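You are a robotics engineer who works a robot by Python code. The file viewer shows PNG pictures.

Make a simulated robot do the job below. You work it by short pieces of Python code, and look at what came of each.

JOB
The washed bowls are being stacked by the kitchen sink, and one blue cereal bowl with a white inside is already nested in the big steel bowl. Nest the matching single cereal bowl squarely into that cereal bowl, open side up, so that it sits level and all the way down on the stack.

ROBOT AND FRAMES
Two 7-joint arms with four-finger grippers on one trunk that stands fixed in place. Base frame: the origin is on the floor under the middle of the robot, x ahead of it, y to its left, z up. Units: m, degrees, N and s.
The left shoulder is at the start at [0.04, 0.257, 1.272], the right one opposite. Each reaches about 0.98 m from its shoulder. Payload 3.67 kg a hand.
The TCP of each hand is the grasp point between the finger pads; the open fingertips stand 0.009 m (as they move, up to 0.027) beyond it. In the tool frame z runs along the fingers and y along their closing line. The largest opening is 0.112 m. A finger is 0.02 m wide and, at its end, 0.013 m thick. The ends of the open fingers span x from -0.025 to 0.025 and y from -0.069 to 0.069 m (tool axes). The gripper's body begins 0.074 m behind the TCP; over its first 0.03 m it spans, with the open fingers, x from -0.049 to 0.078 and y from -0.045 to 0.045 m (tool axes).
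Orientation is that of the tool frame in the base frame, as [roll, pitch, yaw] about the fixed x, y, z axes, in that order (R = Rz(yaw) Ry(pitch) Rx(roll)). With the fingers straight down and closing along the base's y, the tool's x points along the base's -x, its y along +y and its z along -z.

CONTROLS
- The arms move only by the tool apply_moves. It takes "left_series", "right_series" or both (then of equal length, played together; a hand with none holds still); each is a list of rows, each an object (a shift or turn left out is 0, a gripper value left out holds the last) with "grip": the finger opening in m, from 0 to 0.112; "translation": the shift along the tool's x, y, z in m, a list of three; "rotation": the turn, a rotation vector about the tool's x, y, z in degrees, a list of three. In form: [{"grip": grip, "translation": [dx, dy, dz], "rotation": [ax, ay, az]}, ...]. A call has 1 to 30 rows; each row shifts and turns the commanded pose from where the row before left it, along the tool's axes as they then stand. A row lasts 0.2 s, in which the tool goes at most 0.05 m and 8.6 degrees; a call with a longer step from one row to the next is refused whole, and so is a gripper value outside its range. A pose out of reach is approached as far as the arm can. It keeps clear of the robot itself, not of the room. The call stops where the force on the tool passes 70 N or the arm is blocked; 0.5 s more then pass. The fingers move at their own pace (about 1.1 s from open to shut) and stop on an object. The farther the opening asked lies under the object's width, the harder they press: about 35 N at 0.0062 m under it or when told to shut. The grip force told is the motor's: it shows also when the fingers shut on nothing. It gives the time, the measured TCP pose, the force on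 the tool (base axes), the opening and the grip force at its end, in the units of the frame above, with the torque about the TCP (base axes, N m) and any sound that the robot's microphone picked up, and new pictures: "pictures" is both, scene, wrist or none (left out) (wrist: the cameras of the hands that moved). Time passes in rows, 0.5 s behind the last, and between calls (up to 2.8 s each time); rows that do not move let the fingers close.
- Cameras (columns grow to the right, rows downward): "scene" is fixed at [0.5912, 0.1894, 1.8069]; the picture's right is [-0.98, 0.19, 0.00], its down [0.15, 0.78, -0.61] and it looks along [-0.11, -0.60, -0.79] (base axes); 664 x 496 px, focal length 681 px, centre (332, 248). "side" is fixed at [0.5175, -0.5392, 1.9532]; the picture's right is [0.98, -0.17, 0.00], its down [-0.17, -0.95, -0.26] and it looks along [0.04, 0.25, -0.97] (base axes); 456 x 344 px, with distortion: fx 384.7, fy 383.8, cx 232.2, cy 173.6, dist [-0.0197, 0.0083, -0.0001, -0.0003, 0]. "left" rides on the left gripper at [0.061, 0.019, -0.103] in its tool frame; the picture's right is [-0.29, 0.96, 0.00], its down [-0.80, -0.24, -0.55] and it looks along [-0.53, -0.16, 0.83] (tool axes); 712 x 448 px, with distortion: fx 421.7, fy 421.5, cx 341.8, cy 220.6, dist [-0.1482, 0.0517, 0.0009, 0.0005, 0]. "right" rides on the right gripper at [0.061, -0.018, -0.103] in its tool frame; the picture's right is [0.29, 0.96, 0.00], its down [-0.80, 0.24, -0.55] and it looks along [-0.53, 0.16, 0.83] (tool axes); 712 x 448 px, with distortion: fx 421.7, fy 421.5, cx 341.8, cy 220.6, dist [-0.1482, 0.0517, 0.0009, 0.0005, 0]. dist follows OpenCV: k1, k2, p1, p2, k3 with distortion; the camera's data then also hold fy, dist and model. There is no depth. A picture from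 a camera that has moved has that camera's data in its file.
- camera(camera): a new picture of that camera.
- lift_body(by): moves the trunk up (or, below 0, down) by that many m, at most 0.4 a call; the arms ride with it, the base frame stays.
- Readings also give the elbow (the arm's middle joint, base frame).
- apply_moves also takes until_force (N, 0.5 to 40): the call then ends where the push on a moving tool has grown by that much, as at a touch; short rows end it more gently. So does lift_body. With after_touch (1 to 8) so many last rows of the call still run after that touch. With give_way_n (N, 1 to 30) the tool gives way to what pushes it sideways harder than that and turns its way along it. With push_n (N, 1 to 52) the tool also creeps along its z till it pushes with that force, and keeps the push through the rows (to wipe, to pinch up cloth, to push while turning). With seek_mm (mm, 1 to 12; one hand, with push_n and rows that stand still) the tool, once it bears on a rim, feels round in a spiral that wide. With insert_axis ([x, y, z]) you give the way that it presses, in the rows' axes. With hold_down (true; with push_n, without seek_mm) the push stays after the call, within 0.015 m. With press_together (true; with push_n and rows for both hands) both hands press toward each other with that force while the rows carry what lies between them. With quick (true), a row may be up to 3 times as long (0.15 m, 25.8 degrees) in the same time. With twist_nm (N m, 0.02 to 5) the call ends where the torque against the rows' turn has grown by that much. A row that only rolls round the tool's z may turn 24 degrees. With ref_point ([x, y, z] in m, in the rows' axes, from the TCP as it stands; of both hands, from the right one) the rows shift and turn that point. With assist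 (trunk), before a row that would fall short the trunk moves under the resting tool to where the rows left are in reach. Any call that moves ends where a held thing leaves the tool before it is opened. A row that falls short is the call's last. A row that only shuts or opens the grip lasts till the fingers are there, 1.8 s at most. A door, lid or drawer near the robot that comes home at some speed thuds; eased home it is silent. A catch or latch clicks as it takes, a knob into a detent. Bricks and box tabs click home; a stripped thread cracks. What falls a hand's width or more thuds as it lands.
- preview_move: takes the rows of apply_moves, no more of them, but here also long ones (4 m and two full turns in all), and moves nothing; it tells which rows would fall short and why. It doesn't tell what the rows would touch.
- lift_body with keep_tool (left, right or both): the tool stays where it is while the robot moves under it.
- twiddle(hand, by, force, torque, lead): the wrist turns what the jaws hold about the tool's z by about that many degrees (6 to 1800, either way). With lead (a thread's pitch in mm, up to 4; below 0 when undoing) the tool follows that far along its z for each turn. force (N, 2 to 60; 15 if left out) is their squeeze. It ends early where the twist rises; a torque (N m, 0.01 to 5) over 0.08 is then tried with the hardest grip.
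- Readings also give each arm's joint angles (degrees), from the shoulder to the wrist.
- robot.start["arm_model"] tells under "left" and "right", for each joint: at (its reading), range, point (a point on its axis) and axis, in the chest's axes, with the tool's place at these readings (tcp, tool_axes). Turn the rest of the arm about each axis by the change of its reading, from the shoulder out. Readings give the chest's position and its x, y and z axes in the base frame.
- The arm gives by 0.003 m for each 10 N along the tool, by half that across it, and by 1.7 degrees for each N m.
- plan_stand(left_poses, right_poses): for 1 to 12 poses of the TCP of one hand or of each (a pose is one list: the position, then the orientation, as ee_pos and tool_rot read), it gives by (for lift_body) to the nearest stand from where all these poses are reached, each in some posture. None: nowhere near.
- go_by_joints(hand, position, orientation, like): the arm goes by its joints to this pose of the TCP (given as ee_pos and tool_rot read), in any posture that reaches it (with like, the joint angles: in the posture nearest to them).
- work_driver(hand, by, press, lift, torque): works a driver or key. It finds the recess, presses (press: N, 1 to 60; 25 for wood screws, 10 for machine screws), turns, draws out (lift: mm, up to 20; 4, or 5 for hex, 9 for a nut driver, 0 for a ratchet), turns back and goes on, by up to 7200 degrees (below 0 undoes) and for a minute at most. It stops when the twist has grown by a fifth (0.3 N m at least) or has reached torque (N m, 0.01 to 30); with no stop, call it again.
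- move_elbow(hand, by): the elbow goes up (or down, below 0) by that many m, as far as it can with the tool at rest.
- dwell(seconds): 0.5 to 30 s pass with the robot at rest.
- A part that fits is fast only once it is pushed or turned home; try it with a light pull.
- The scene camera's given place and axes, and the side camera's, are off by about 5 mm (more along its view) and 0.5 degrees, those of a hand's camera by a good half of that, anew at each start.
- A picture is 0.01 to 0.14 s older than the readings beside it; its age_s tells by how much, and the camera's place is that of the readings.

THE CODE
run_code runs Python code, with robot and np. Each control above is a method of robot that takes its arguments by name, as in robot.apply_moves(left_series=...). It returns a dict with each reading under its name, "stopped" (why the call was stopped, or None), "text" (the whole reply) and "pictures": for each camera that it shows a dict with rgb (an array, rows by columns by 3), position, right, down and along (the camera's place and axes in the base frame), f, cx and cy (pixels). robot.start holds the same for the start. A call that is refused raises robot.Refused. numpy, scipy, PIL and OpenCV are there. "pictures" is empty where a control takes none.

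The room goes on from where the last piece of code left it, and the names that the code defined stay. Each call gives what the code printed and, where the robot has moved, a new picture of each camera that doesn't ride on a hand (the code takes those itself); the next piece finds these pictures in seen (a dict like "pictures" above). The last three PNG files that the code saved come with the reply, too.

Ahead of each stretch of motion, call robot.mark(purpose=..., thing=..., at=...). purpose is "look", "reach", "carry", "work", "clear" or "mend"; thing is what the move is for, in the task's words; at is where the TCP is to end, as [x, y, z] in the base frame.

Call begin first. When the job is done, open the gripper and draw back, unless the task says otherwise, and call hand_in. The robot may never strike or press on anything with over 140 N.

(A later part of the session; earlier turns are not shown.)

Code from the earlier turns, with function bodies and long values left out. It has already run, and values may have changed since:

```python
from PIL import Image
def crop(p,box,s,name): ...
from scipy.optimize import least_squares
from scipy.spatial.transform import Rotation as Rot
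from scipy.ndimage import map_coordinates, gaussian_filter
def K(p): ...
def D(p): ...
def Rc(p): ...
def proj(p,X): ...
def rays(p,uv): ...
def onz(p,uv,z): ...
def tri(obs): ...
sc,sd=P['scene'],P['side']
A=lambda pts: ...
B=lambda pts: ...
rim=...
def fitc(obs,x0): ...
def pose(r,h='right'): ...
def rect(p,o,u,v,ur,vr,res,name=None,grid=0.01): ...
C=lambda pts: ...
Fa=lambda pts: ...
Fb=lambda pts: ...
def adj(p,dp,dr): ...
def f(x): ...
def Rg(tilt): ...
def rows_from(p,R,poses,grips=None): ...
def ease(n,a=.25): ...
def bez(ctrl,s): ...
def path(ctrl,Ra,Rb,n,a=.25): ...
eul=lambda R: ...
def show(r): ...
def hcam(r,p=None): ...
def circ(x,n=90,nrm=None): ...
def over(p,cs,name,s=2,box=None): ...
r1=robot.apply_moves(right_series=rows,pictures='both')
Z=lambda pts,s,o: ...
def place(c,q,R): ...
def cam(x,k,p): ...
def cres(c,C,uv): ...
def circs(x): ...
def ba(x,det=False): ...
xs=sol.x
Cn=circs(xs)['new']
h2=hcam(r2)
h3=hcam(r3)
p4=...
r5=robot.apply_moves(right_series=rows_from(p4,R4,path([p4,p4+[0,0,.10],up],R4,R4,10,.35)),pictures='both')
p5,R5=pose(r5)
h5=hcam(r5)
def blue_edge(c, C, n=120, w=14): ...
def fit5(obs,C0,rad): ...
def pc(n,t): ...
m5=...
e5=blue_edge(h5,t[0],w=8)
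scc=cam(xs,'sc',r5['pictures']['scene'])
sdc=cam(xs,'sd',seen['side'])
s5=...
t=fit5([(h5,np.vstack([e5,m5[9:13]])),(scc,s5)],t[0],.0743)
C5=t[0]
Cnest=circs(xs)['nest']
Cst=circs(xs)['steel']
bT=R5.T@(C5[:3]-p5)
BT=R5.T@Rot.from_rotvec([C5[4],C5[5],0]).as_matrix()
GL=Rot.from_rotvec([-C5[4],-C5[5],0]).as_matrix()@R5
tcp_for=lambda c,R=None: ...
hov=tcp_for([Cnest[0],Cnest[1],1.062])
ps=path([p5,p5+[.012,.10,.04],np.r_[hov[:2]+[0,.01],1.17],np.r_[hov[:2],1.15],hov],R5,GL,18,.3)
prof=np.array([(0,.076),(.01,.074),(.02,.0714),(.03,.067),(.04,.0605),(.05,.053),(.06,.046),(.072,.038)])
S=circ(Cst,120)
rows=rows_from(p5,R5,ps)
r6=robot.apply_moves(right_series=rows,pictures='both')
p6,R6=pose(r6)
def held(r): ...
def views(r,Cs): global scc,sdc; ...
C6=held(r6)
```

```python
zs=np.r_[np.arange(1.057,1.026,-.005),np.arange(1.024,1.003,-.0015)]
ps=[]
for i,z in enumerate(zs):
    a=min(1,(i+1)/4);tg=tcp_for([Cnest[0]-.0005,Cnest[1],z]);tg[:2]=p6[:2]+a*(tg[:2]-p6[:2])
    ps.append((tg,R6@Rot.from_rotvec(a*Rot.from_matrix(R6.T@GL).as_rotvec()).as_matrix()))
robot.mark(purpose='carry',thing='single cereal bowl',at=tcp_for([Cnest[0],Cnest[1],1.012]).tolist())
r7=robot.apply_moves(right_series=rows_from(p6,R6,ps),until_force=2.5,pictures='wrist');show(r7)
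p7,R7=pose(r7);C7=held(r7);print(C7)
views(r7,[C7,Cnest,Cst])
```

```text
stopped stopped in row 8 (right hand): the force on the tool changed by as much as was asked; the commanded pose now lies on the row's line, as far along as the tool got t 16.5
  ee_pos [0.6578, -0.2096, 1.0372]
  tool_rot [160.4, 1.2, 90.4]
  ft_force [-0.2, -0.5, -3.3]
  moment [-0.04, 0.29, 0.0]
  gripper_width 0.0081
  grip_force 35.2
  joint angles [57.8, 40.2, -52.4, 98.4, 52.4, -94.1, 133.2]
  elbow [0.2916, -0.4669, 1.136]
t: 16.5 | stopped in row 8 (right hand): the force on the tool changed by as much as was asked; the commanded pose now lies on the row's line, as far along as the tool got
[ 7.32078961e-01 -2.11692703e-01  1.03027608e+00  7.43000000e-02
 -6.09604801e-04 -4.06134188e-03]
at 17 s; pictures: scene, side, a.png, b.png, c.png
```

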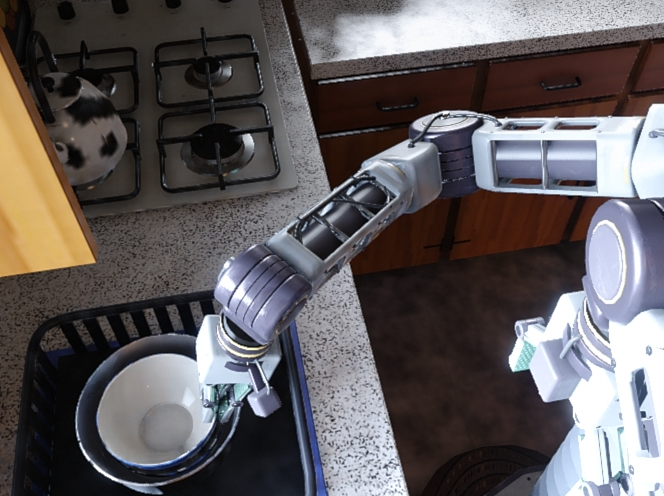

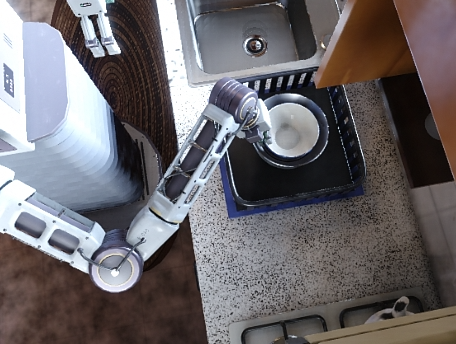

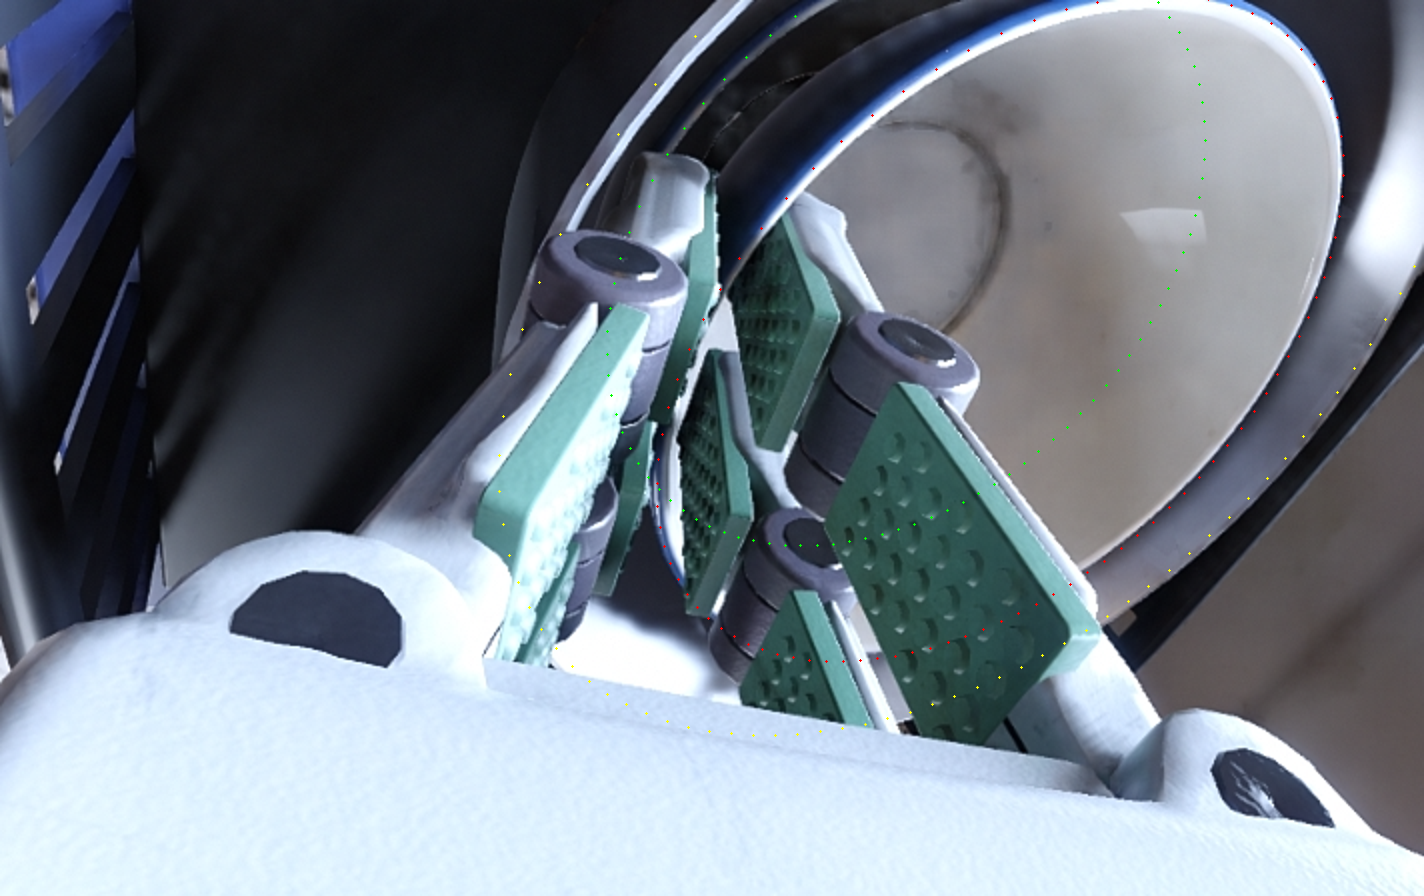

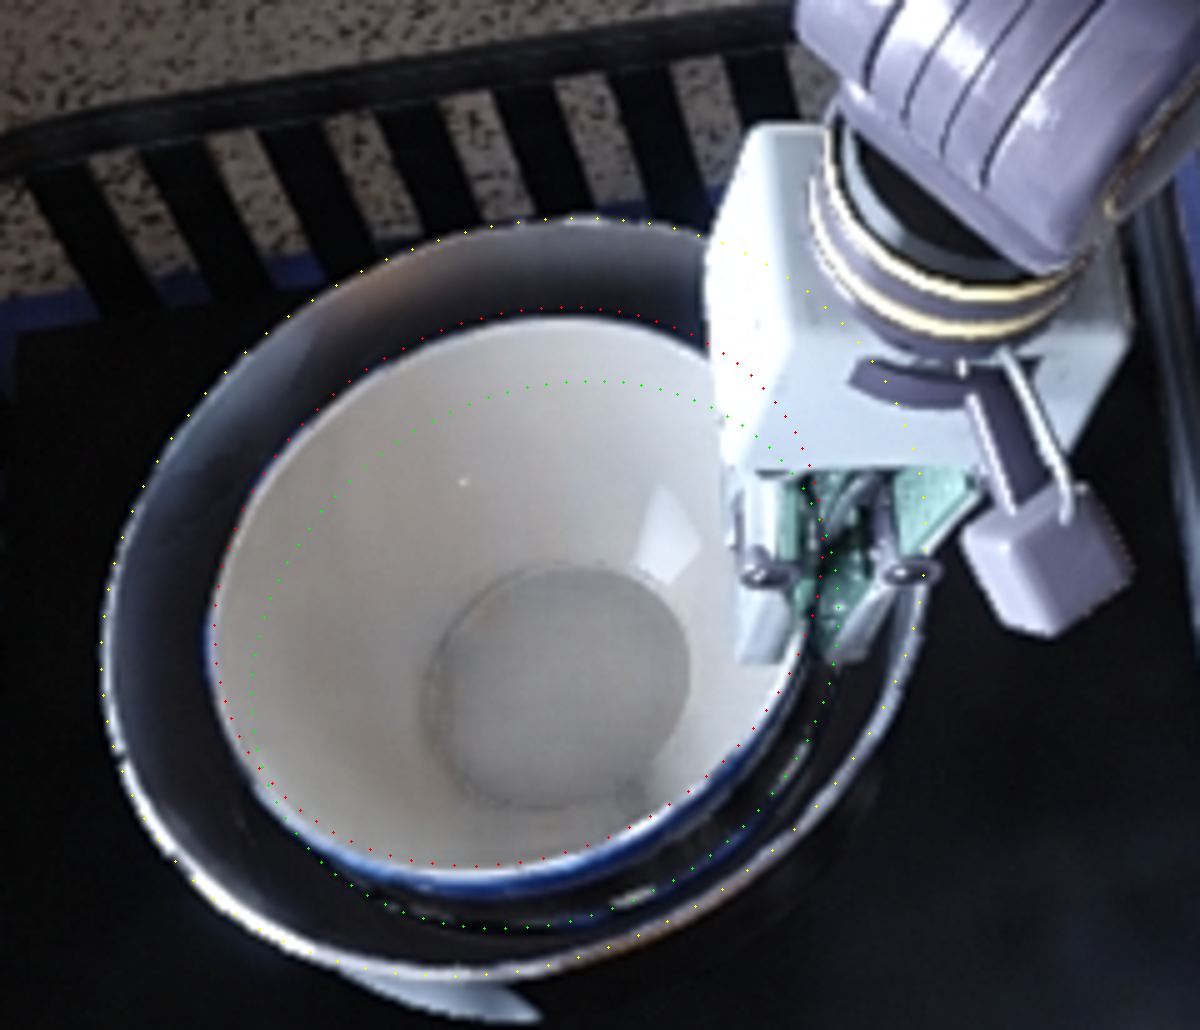

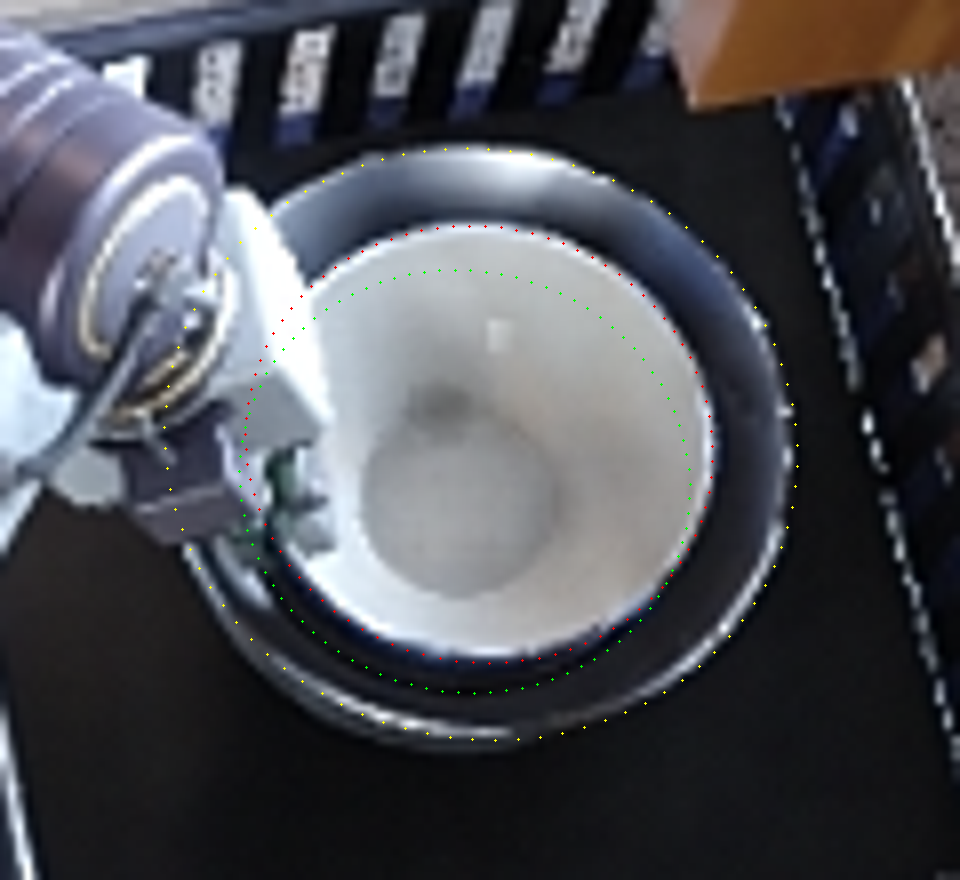

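```python
a=r6['pictures']['scene']['rgb'];b=scc['rgb']
def gr(x): return np.clip((x.astype(float).mean(2)/255)**.6*255,0,255).astype('u1')
Image.fromarray(np.dstack([gr(sc['rgb']),gr(b),gr(b)])).crop((60,320,260,496)).resize((1200,1056),Image.BICUBIC).save('a.png')
# clearance model
dzs=np.array([0,.004,.008,.012,.016,.02,.024,.028,.032,.036,.04,.05,.06,.072]);ros=np.array([76,75.4,74.5,73.6,72.5,71.2,69.6,67.8,65.6,63.2,60.4,53,45.5,37])/1000
def clr(q,R,w=.0081):
    # outer fingers' backs (hull tip->knuckle) against steel rim
    t=np.linspace(0,1,40);an=np.linspace(0,np.pi,20)
    yz=np.vstack([np.c_[-w/2-.0125-t*.0065,.0235-t*.044],np.c_[-w/2-.0118-.0072*np.sin(an),-.021+.0072*np.cos(an)]])
    out=[]
    for xx in(-.026,.026):
        X=np.c_[np.full(len(yz),xx),yz]@R.T+q;rr=np.linalg.norm(X[:,:2]-Cst[:2],axis=1);h=X[:,2]-Cst[2]
        d=np.where(h<0,.0985+h*.08-rr,np.hypot(np.maximum(.0985-rr,0),h));out.append(d.min())
    pts=np.vstack([circ([0,0,-d,np.interp(d,dzs,ros)],48) for d in np.arange(0,.06,.001)])@(R@BT).T+q+R@bT
    m=pts[:,2]<Cnest[2];g=np.interp(Cnest[2]-pts[m,2],dzs,ros)-.0045-np.linalg.norm(pts[m,:2]-Cnest[:2],axis=1);far=pts[m,0]>Cnest[0]
    tip=(q+R@[0,-w/2-.011,.0255])[2]-Cnest[2]
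    return (np.r_[out,g[far].min(),g[~far].min(),tip]*1000).round(1)
print('now',clr(p7,R7))
for tl in(0,2,4,6):
    R=Rot.from_rotvec([0,np.radians(tl),0]).as_matrix()@GL
    for z in(1.024,1.02,1.016):
        print(tl,z,[clr(tcp_for([Cnest[0]+dx,Cnest[1],z],R),R).tolist() for dx in(0,.002,.004)])
```

```text
now [ 1.1 -0.3  8.4  8.  15.3]
0 1.024 [[-0.3, -2.7, 5.8, 5.8, 9.4], [1.4, -0.8, 3.8, 6.0, 9.4], [3.1, 1.0, 1.8, 6.2, 9.4]]
0 1.02 [[-2.4, -4.7, 3.6, 3.6, 5.4], [-0.4, -2.8, 1.6, 3.8, 5.4], [1.3, -0.9, -0.4, 4.0, 5.4]]
0 1.016 [[-4.4, -6.8, 1.8, 1.8, 1.4], [-2.5, -4.9, -0.2, 2.0, 1.4], [-0.5, -3.0, -2.2, 2.2, 1.4]]
2 1.024 [[1.5, -0.5, 5.3, 5.6, 12.2], [3.1, 1.0, 3.3, 5.9, 12.2], [4.9, 2.7, 1.3, 6.1, 12.2]]
2 1.02 [[-0.1, -2.4, 3.2, 3.4, 8.2], [1.5, -0.5, 1.2, 3.8, 8.2], [3.2, 1.0, -0.8, 4.0, 8.2]]
2 1.016 [[-2.0, -4.3, 1.4, 1.7, 4.2], [-0.0, -2.4, -0.6, 2.0, 4.2], [1.6, -0.5, -2.6, 2.2, 4.2]]
4 1.024 [[3.0, 0.8, 5.1, 5.6, 15.0], [4.8, 2.6, 3.2, 5.8, 15.0], [6.6, 4.4, 1.2, 6.1, 15.0]]
4 1.02 [[1.4, -0.6, 3.1, 3.4, 11.0], [3.2, 1.0, 1.2, 3.7, 11.0], [5.0, 2.8, -0.8, 3.9, 11.0]]
4 1.016 [[-0.0, -2.4, 1.2, 1.6, 7.0], [1.7, -0.5, -0.6, 1.9, 7.0], [3.5, 1.2, -2.6, 2.1, 7.0]]
6 1.024 [[4.5, 2.4, 5.0, 5.7, 17.8], [6.3, 4.1, 3.2, 5.8, 17.8], [8.2, 5.9, 1.2, 6.5, 17.8]]
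6 1.02 [[3.1, 1.0, 2.7, 3.5, 13.8], [4.9, 2.7, 0.8, 3.6, 13.8], [6.7, 4.5, -1.2, 4.3, 13.8]]
6 1.016 [[1.7, -0.5, 1.0, 1.8, 9.8], [3.5, 1.3, -1.0, 1.8, 9.8], [5.3, 3.0, -3.0, 2.4, 9.8]]
at 17 s; pictures: a.png
```

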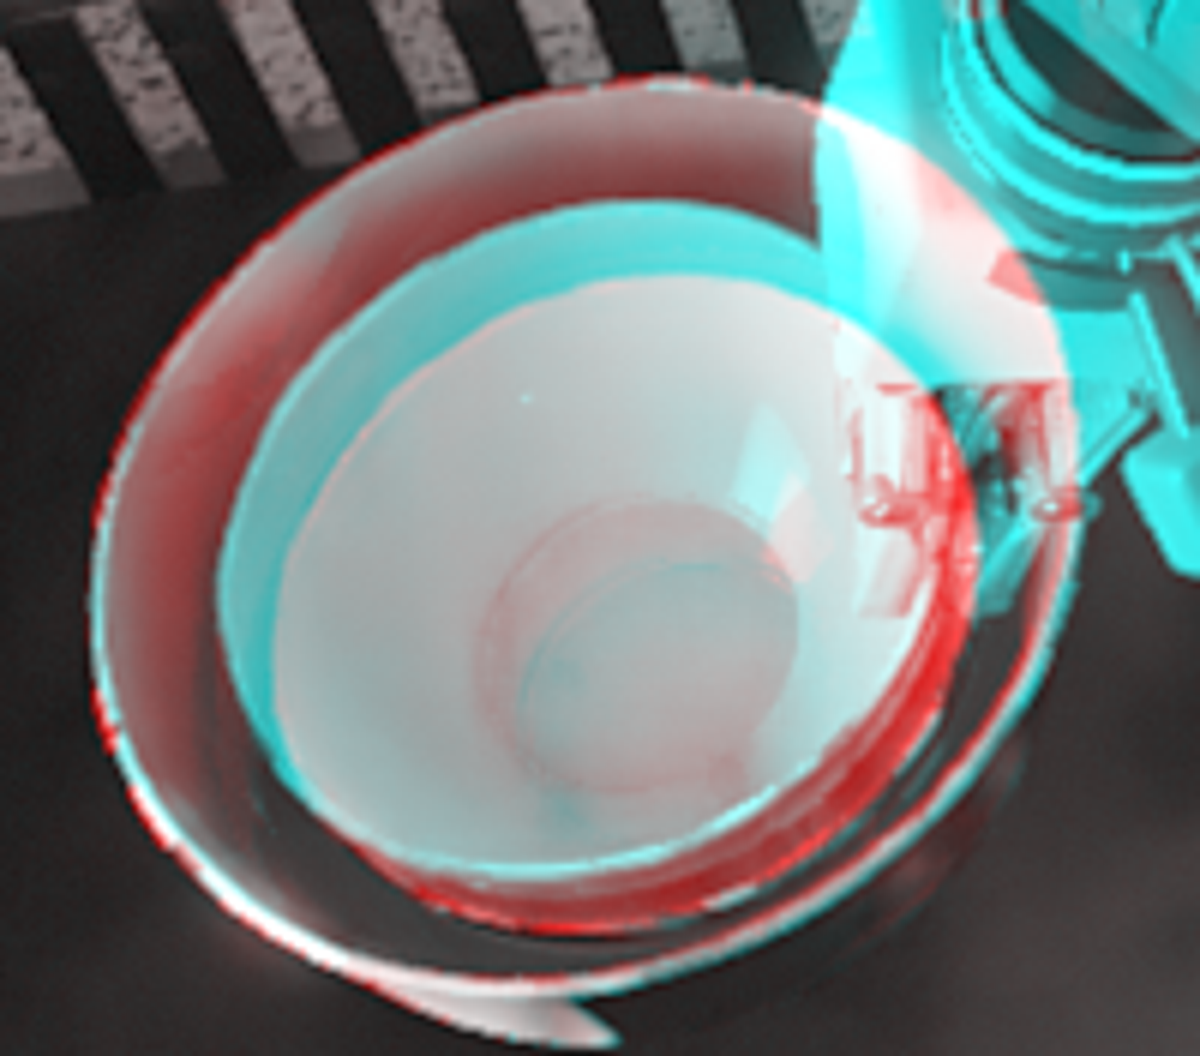

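```python
Cst=Cst+[-.0012,.0004,0,0];Cnest=Cnest+[-.0012,.0004,0,0]
def Rt(tl): return Rot.from_rotvec([0,np.radians(tl),0]).as_matrix()@GL
ps=[]
for i,z in enumerate(np.arange(1.029,1.0145,-.0012)):
    tl=min(4.5,.9*(i+1));a=min(1,(i+1)/4)
    c=C7[:2]+a*(np.array([Cnest[0]+.002,Cnest[1]-.001])-C7[:2])
    ps.append((tcp_for([c[0],c[1],z],Rt(tl)),Rt(tl)));print(round(z,4),clr(*ps[-1]))
robot.mark(purpose='carry',thing='single cereal bowl',at=ps[-1][0].tolist())
r8=robot.apply_moves(right_series=rows_from(p7,R7,ps),until_force=2.5,pictures='wrist');show(r8)
p8,R8=pose(r8);C8=held(r8);print(C8,clr(p8,R8))
views(r8,[C8,Cnest,Cst])
```

```text
1.029 [ 2.8  1.5  6.8  7.4 15.6]
1.0278 [ 3.5  2.   5.9  6.4 15.7]
1.0266 [ 4.1  2.6  4.9  5.9 15.7]
1.0254 [ 4.8  3.1  3.7  5.4 15.8]
1.0242 [ 5.1  3.3  3.   4.8 15.9]
1.023 [ 4.6  2.9  2.3  4.2 14.7]
1.0218 [ 4.2  2.4  1.7  3.7 13.5]
1.0206 [ 3.7  2.   1.1  2.7 12.3]
1.0194 [ 3.2  1.5  0.5  2.2 11.1]
1.0182 [ 2.8  1.1 -0.1  1.7  9.9]
1.017 [ 2.3  0.6 -0.6  1.4  8.7]
1.0158 [ 1.9  0.3 -1.1  0.9  7.5]
1.0146 [ 1.4 -0.1 -1.6  0.5  6.3]
stopped stopped in row 11 (right hand): the force on the tool changed by as much as was asked; the commanded pose now lies on the row's line, as far along as the tool got t 19.3
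  ee_pos [0.6622, -0.2097, 1.033]
  tool_rot [165.0, 1.0, 90.1]
  ft_force [0.2, 0.3, -0.9]
  moment [0.03, 0.04, 0.0]
  gripper_width 0.0081
  grip_force 34.6
  joint angles [59.1, 37.8, -52.4, 93.9, 54.6, -97.0, 131.6]
  elbow [0.3008, -0.4543, 1.1384]
t: 19.3 | stopped in row 11 (right hand): the force on the tool changed by as much as was asked; the commanded pose now lies on the row's line, as far along as the tool got
[ 0.73566836 -0.21226236  1.02013461  0.0743      0.00277032  0.07614276] [ 4.6  3.6 -1.2  1.7 11.7]
at 19 s; pictures: scene, side, a.png, b.png, c.png
```

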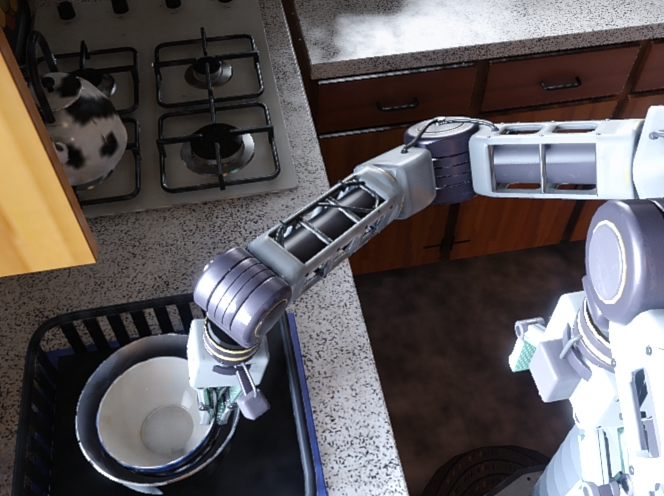

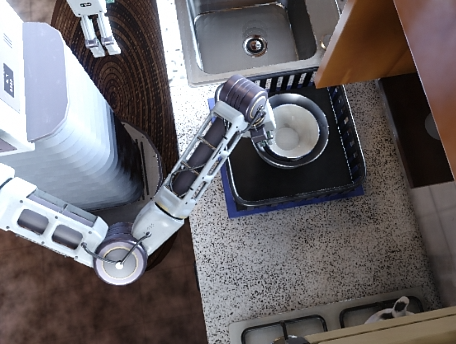

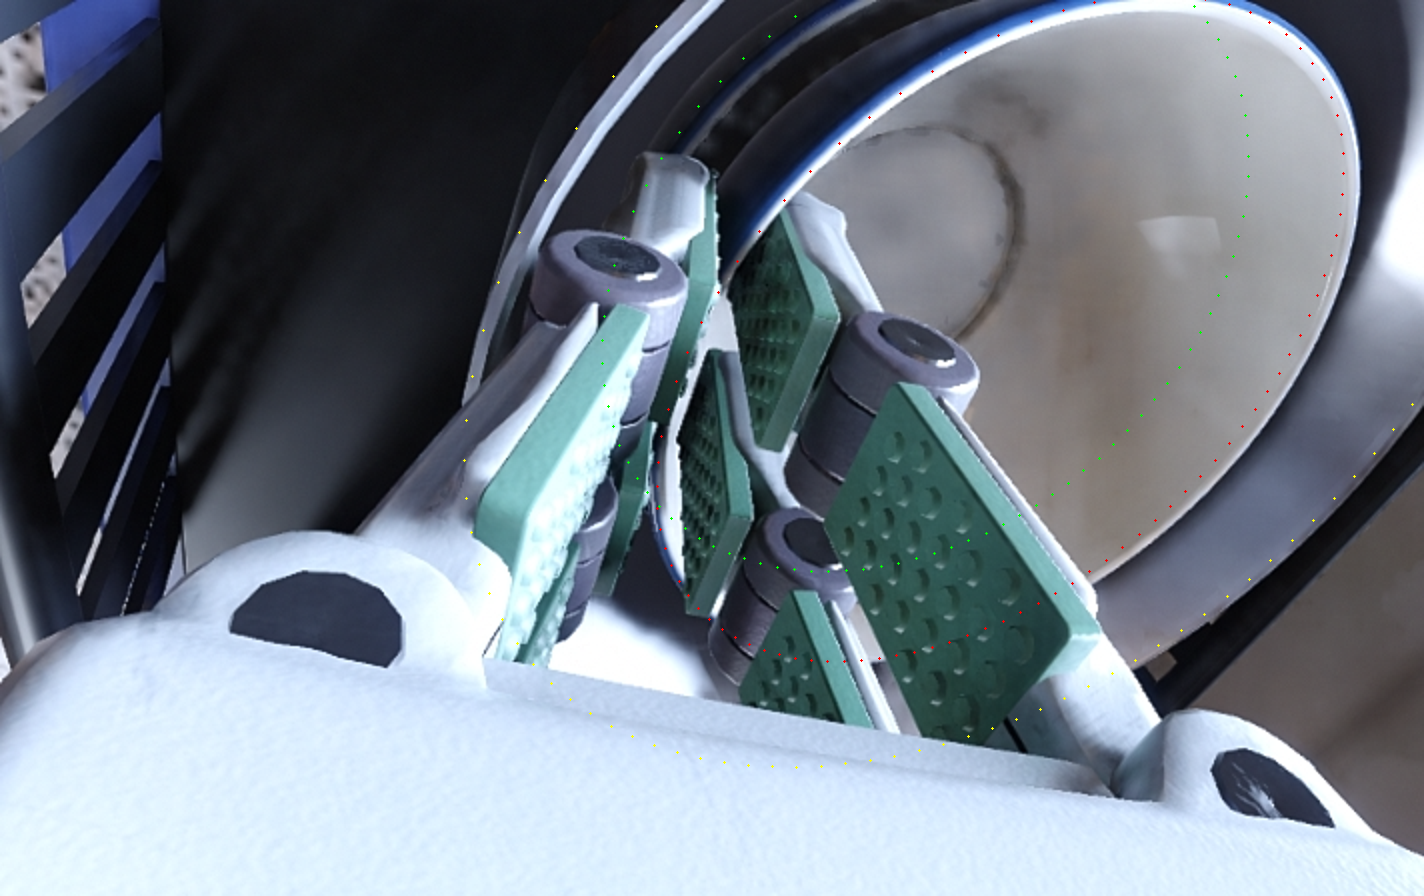

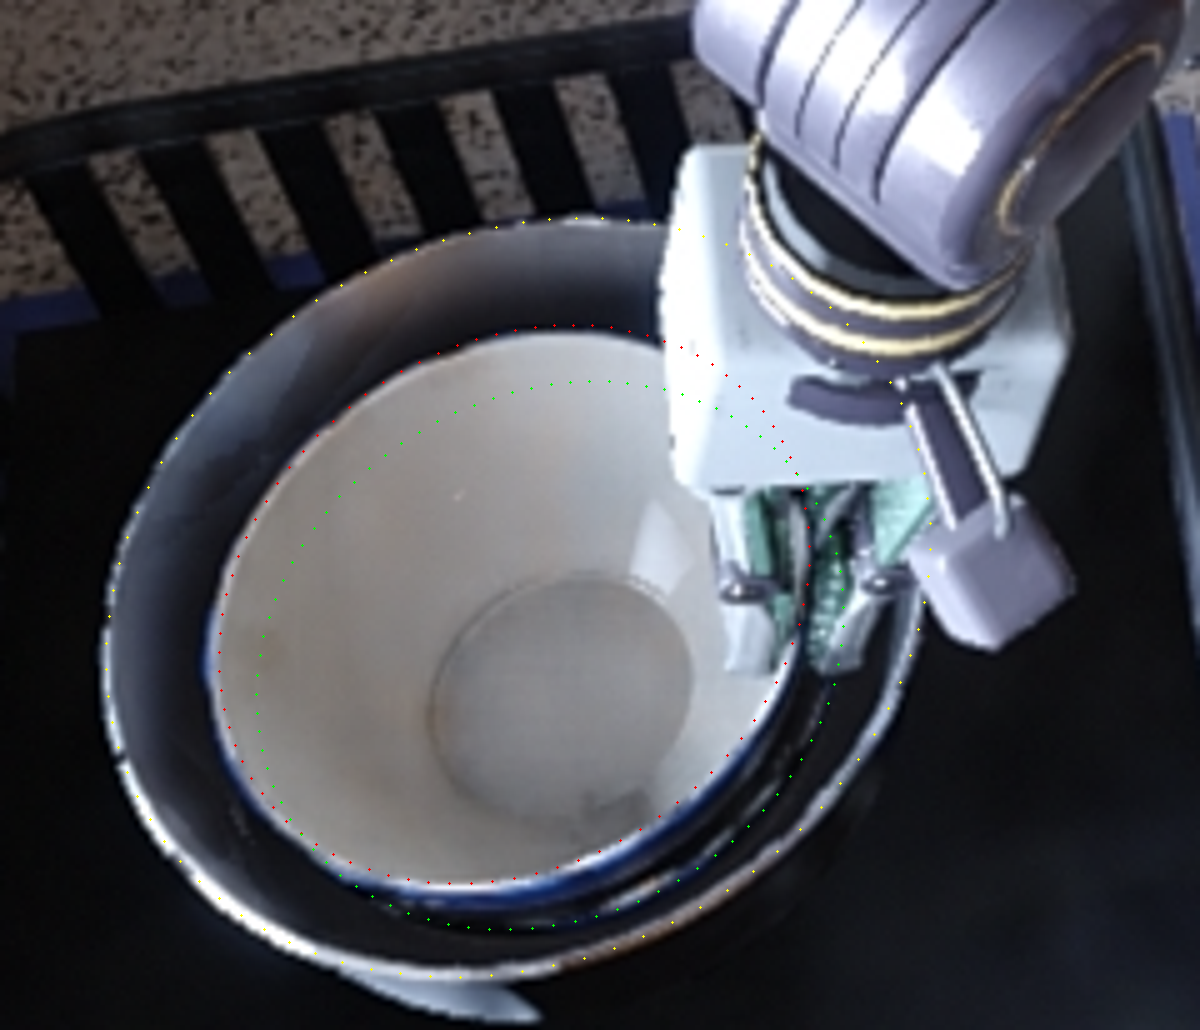

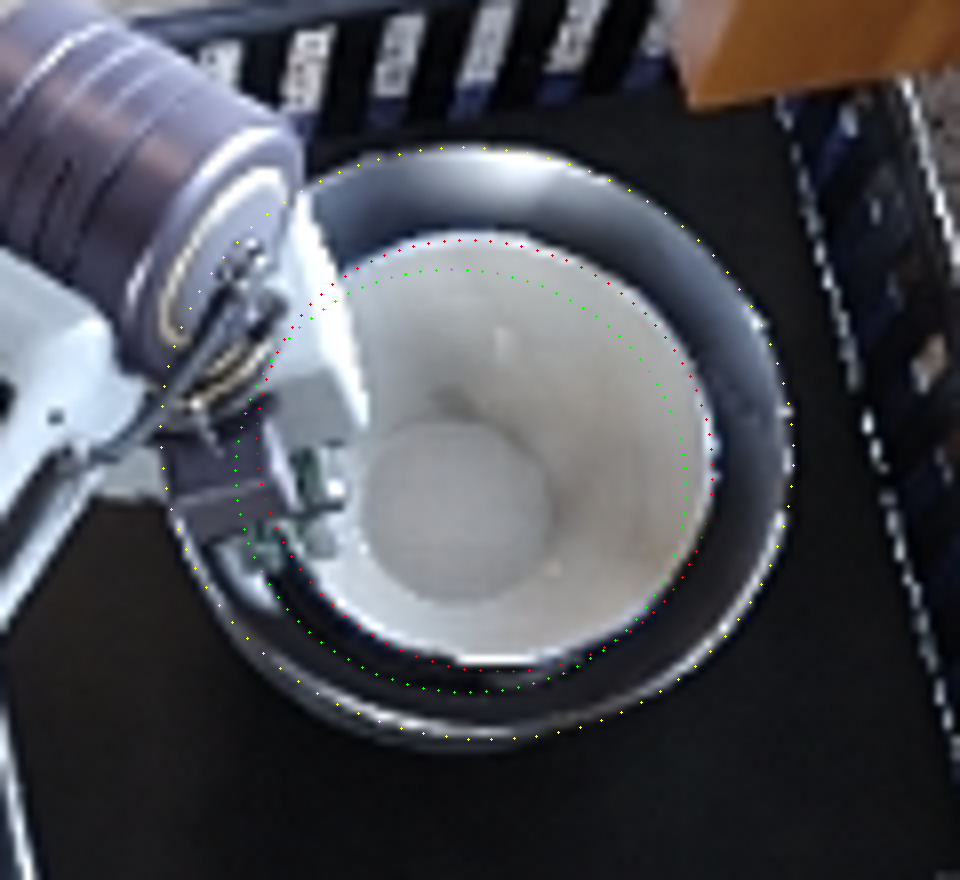

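```python
piv=p8+R8@[0,-.02,-.005]
ps=[]
for a in(0,.2,.45,.7,.9,1,1):
    M=Rot.from_rotvec([0,np.radians(6*a),0]).as_matrix()
    ps.append((piv+M@(p8-piv)+[.001*a,0,0],M@R8))
gs=[.012,.012,.012,.016,.016,.016,.016]
for (q,R),g in zip(ps,gs): print(q.round(4),clr(q,R,g)[[0,1,4]])
robot.mark(purpose='clear',thing='single cereal bowl',at=ps[-1][0].tolist())
r9=robot.apply_moves(right_series=rows_from(p8,R8,ps,gs),pictures='wrist');show(r9)
p9,R9=pose(r9)
views(r9,[np.r_[Cnest[:2],1.012,.0743],Cnest,Cst])
```

```text
[ 0.6622 -0.2097  1.033 ] [ 2.8  1.7 11.1]
[ 0.6624 -0.2097  1.0326] [ 3.   1.9 10.9]
[ 0.6626 -0.2097  1.032 ] [ 3.2  2.2 10.7]
[ 0.6629 -0.2097  1.0315] [ 1.6  0.7 10.1]
[ 0.663  -0.2097  1.0311] [1.8 0.9 9.9]
[ 0.6631 -0.2097  1.0308] [1.9 1.  9.9]
[ 0.6631 -0.2097  1.0308] [1.9 1.  9.9]
stopped None t 21.4
  ee_pos [0.6635, -0.2097, 1.03]
  tool_rot [171.4, 0.8, 90.3]
  ft_force [-0.3, 0.5, 0.5]
  moment [0.03, -0.01, 0.0]
  gripper_width 0.0153
  grip_force 0.0
  joint angles [61.0, 34.8, -52.4, 87.8, 58.0, -101.2, 129.1]
  elbow [0.3178, -0.4366, 1.1428]
t: 21.4 | chest axes: [[1.0, 0.0, -0.0049], [0.0, 1.0, 0.0008], [0.0049, -0.0008, 1.0]]
at 21 s; pictures: scene, side, a.png, b.png, c.png
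```

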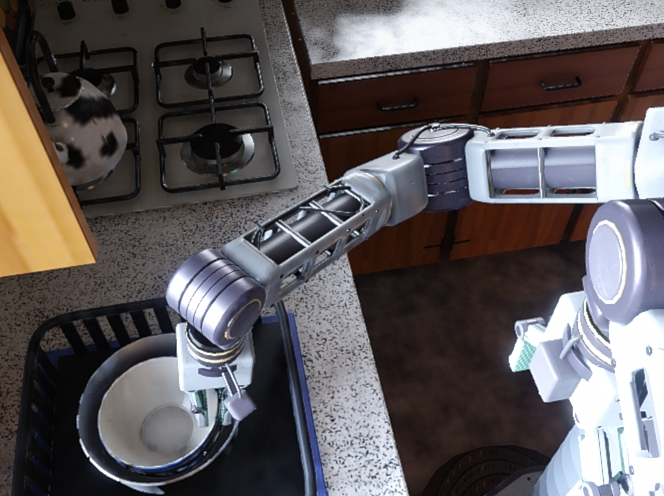

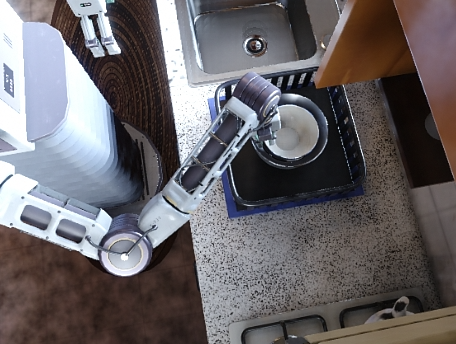

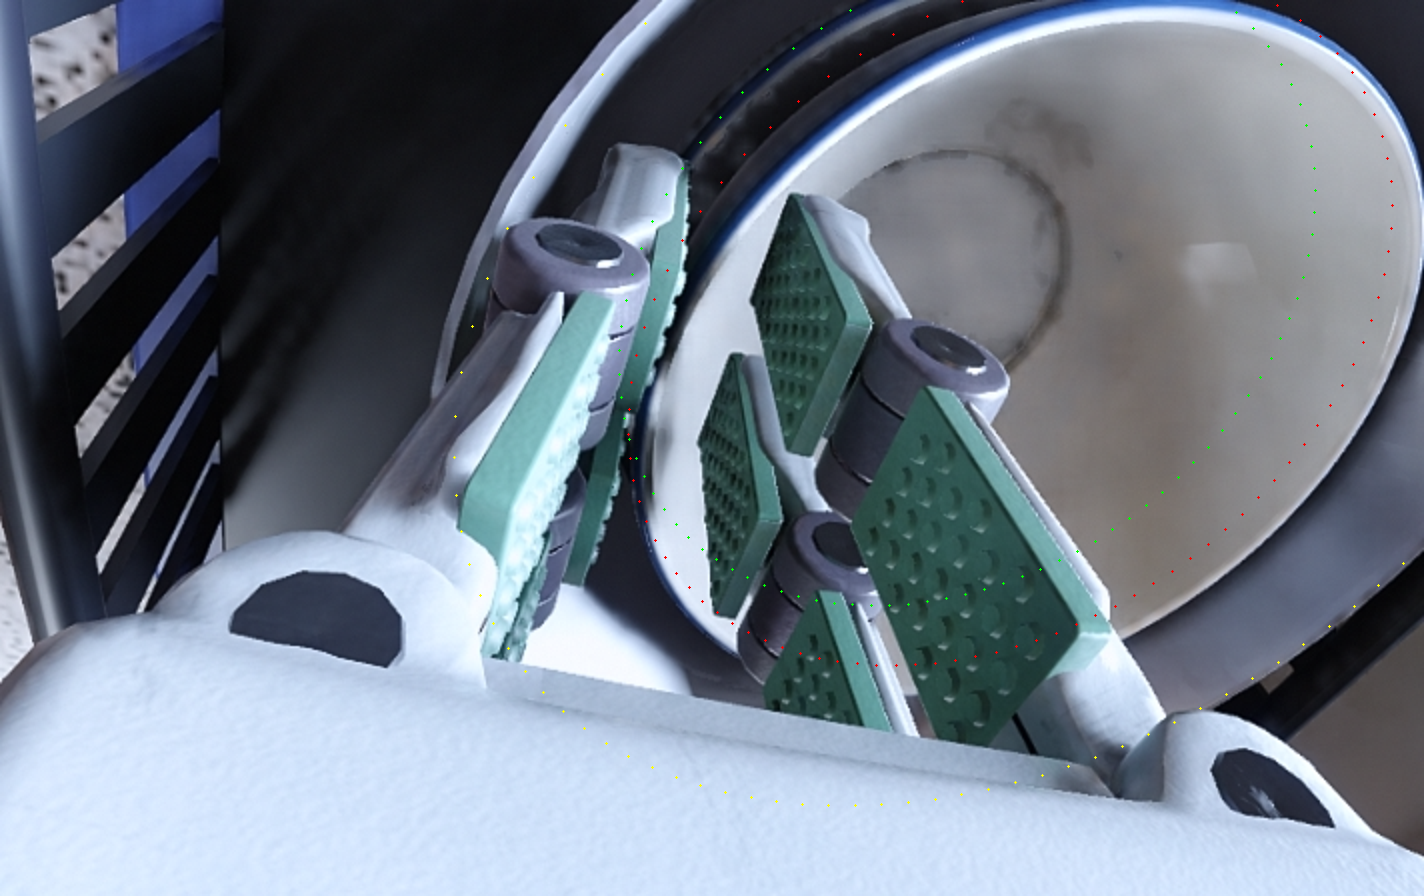

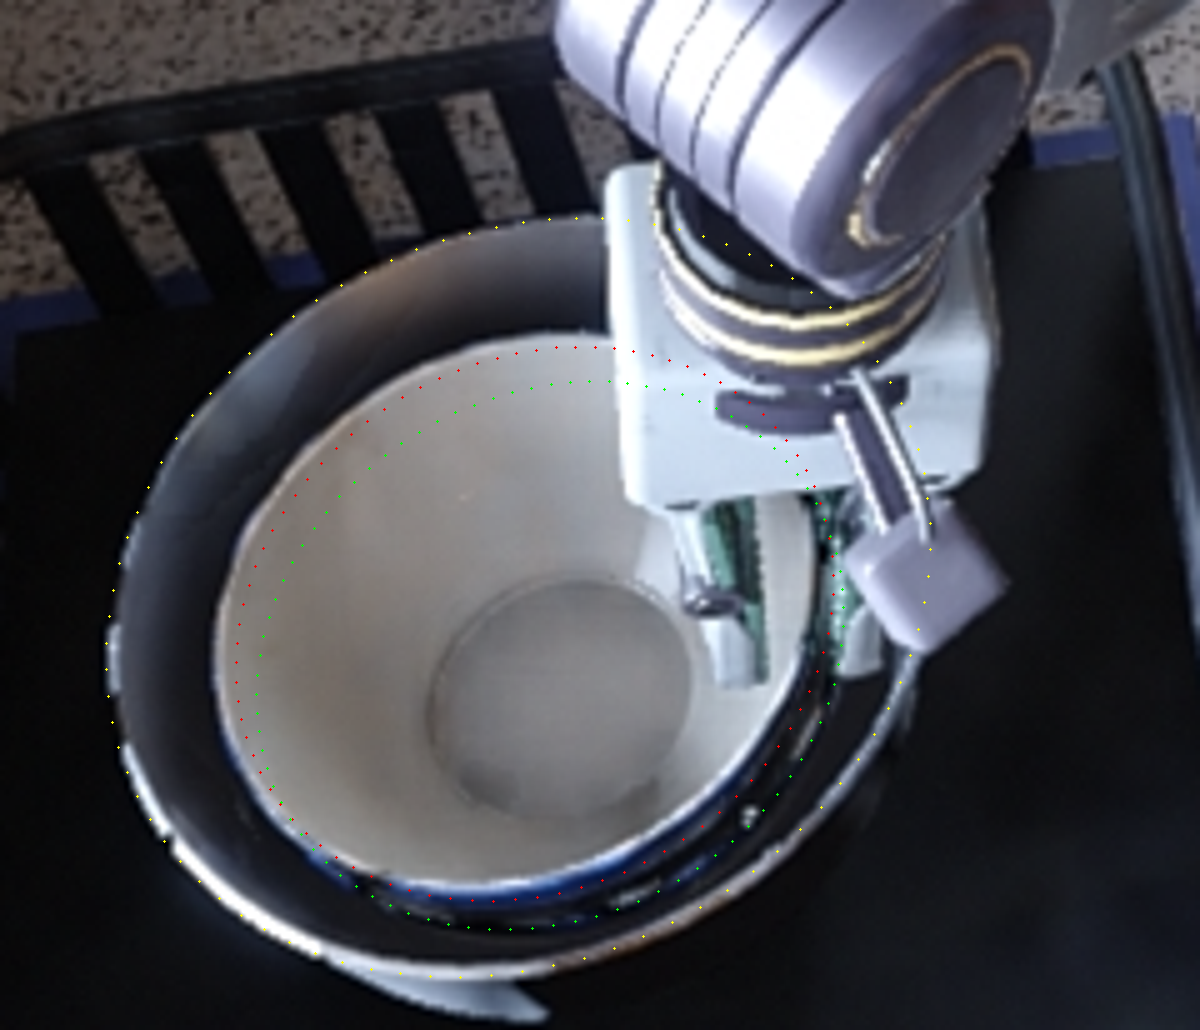

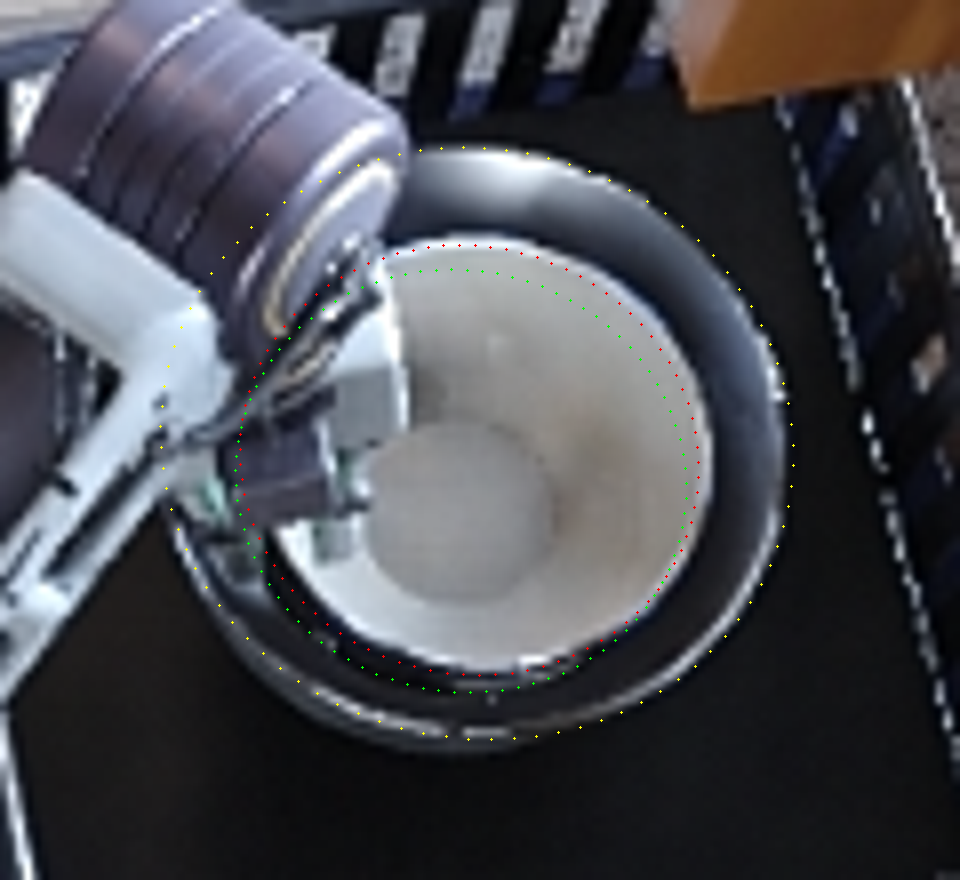

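```python
h9=hcam(r9)
m9=Z([(648,440),(660,375),(692,295),(745,220),(820,147),(910,83),(1010,36),(1110,9),(1200,6),(1290,24),(1360,76),(1405,150),(1420,290),(1390,385),(1330,478),(1250,560),(1160,622),(645,520),(665,580),(705,630)],2,[0,0])
s9=Z([(216,660),(235,550),(300,450),(400,373),(500,338),(590,333),(810,560),(805,650),(765,745),(690,822),(590,872),(470,888),(360,868),(280,815),(232,740)],5,[55,290])
d9=Z([(400,246),(475,233),(560,247),(640,295),(695,370),(713,460),(695,548),(640,620),(560,662),(470,672),(380,648),(310,595),(272,535)],8,[230,75])
C0=np.r_[Cnest[:2],1.02,.0743]
pc('hand',fit5([(h9,m9)],C0,.0743));pc('fixed',fit5([(scc,s9),(sdc,d9)],C0,.0743))
t=fit5([(h9,m9),(scc,s9),(sdc,d9)],C0,.0743);pc('all',t);C9=t[0]
pc('lower at start',fit5([(cam(xs,'sc',sc),rim['nest'][0]),(cam(xs,'sd',sd),rim['nest'][1])],Cnest,.0743))
print('lower floor at start',fitc([(cam(xs,'sc',sc),rim['nbot'][0]),(cam(xs,'sd',sd),rim['nbot'][1])],[.73,-.21,.93,.034]))
print('upper floor',fitc([(scc,Z([(429,715),(455,635),(510,592),(580,579),(655,607),(692,680),(660,770),(600,812),(540,820),(465,788)],5,[55,290])),(sdc,Z([(460,422),(525,447),(553,510),(525,577),(460,602),(395,577)],8,[230,75]))],[.73,-.21,.96,.034]))
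def gam(p): q=dict(p);q['rgb']=((p['rgb']/255.)**.5*255).astype('u1');return q
crop(gam(scc),(90,345,240,490),8,'a.png');crop(gam(h9),(260,0,560,160),4,'b.png')
lc=robot.camera(camera='left')['pictures']['left'];crop(gam(lc),(190,300,360,400),7,'c.png')
```

```text
hand [ 0.7344 -0.2129  1.0201  0.0743] [-0.  0.] 0.76 20
fixed [ 0.7347 -0.2106  1.0185  0.0743] [-0.5 -2.2] 0.36 28
all [ 0.7345 -0.2127  1.0199  0.0743] [-0.1  0. ] 0.86 48
lower at start [ 0.7331 -0.2103  0.9927  0.0743] [0.2 0.2] 0.24 19
lower floor at start (array([ 0.73390376, -0.20991926,  0.93334774,  0.03408466]), np.float64(0.000565446057286484))
upper floor (array([ 0.73576632, -0.21007788,  0.9595809 ,  0.03357364]), np.float64(0.0010461193205527385))
at 21 s; pictures: a.png, b.png, c.png
```

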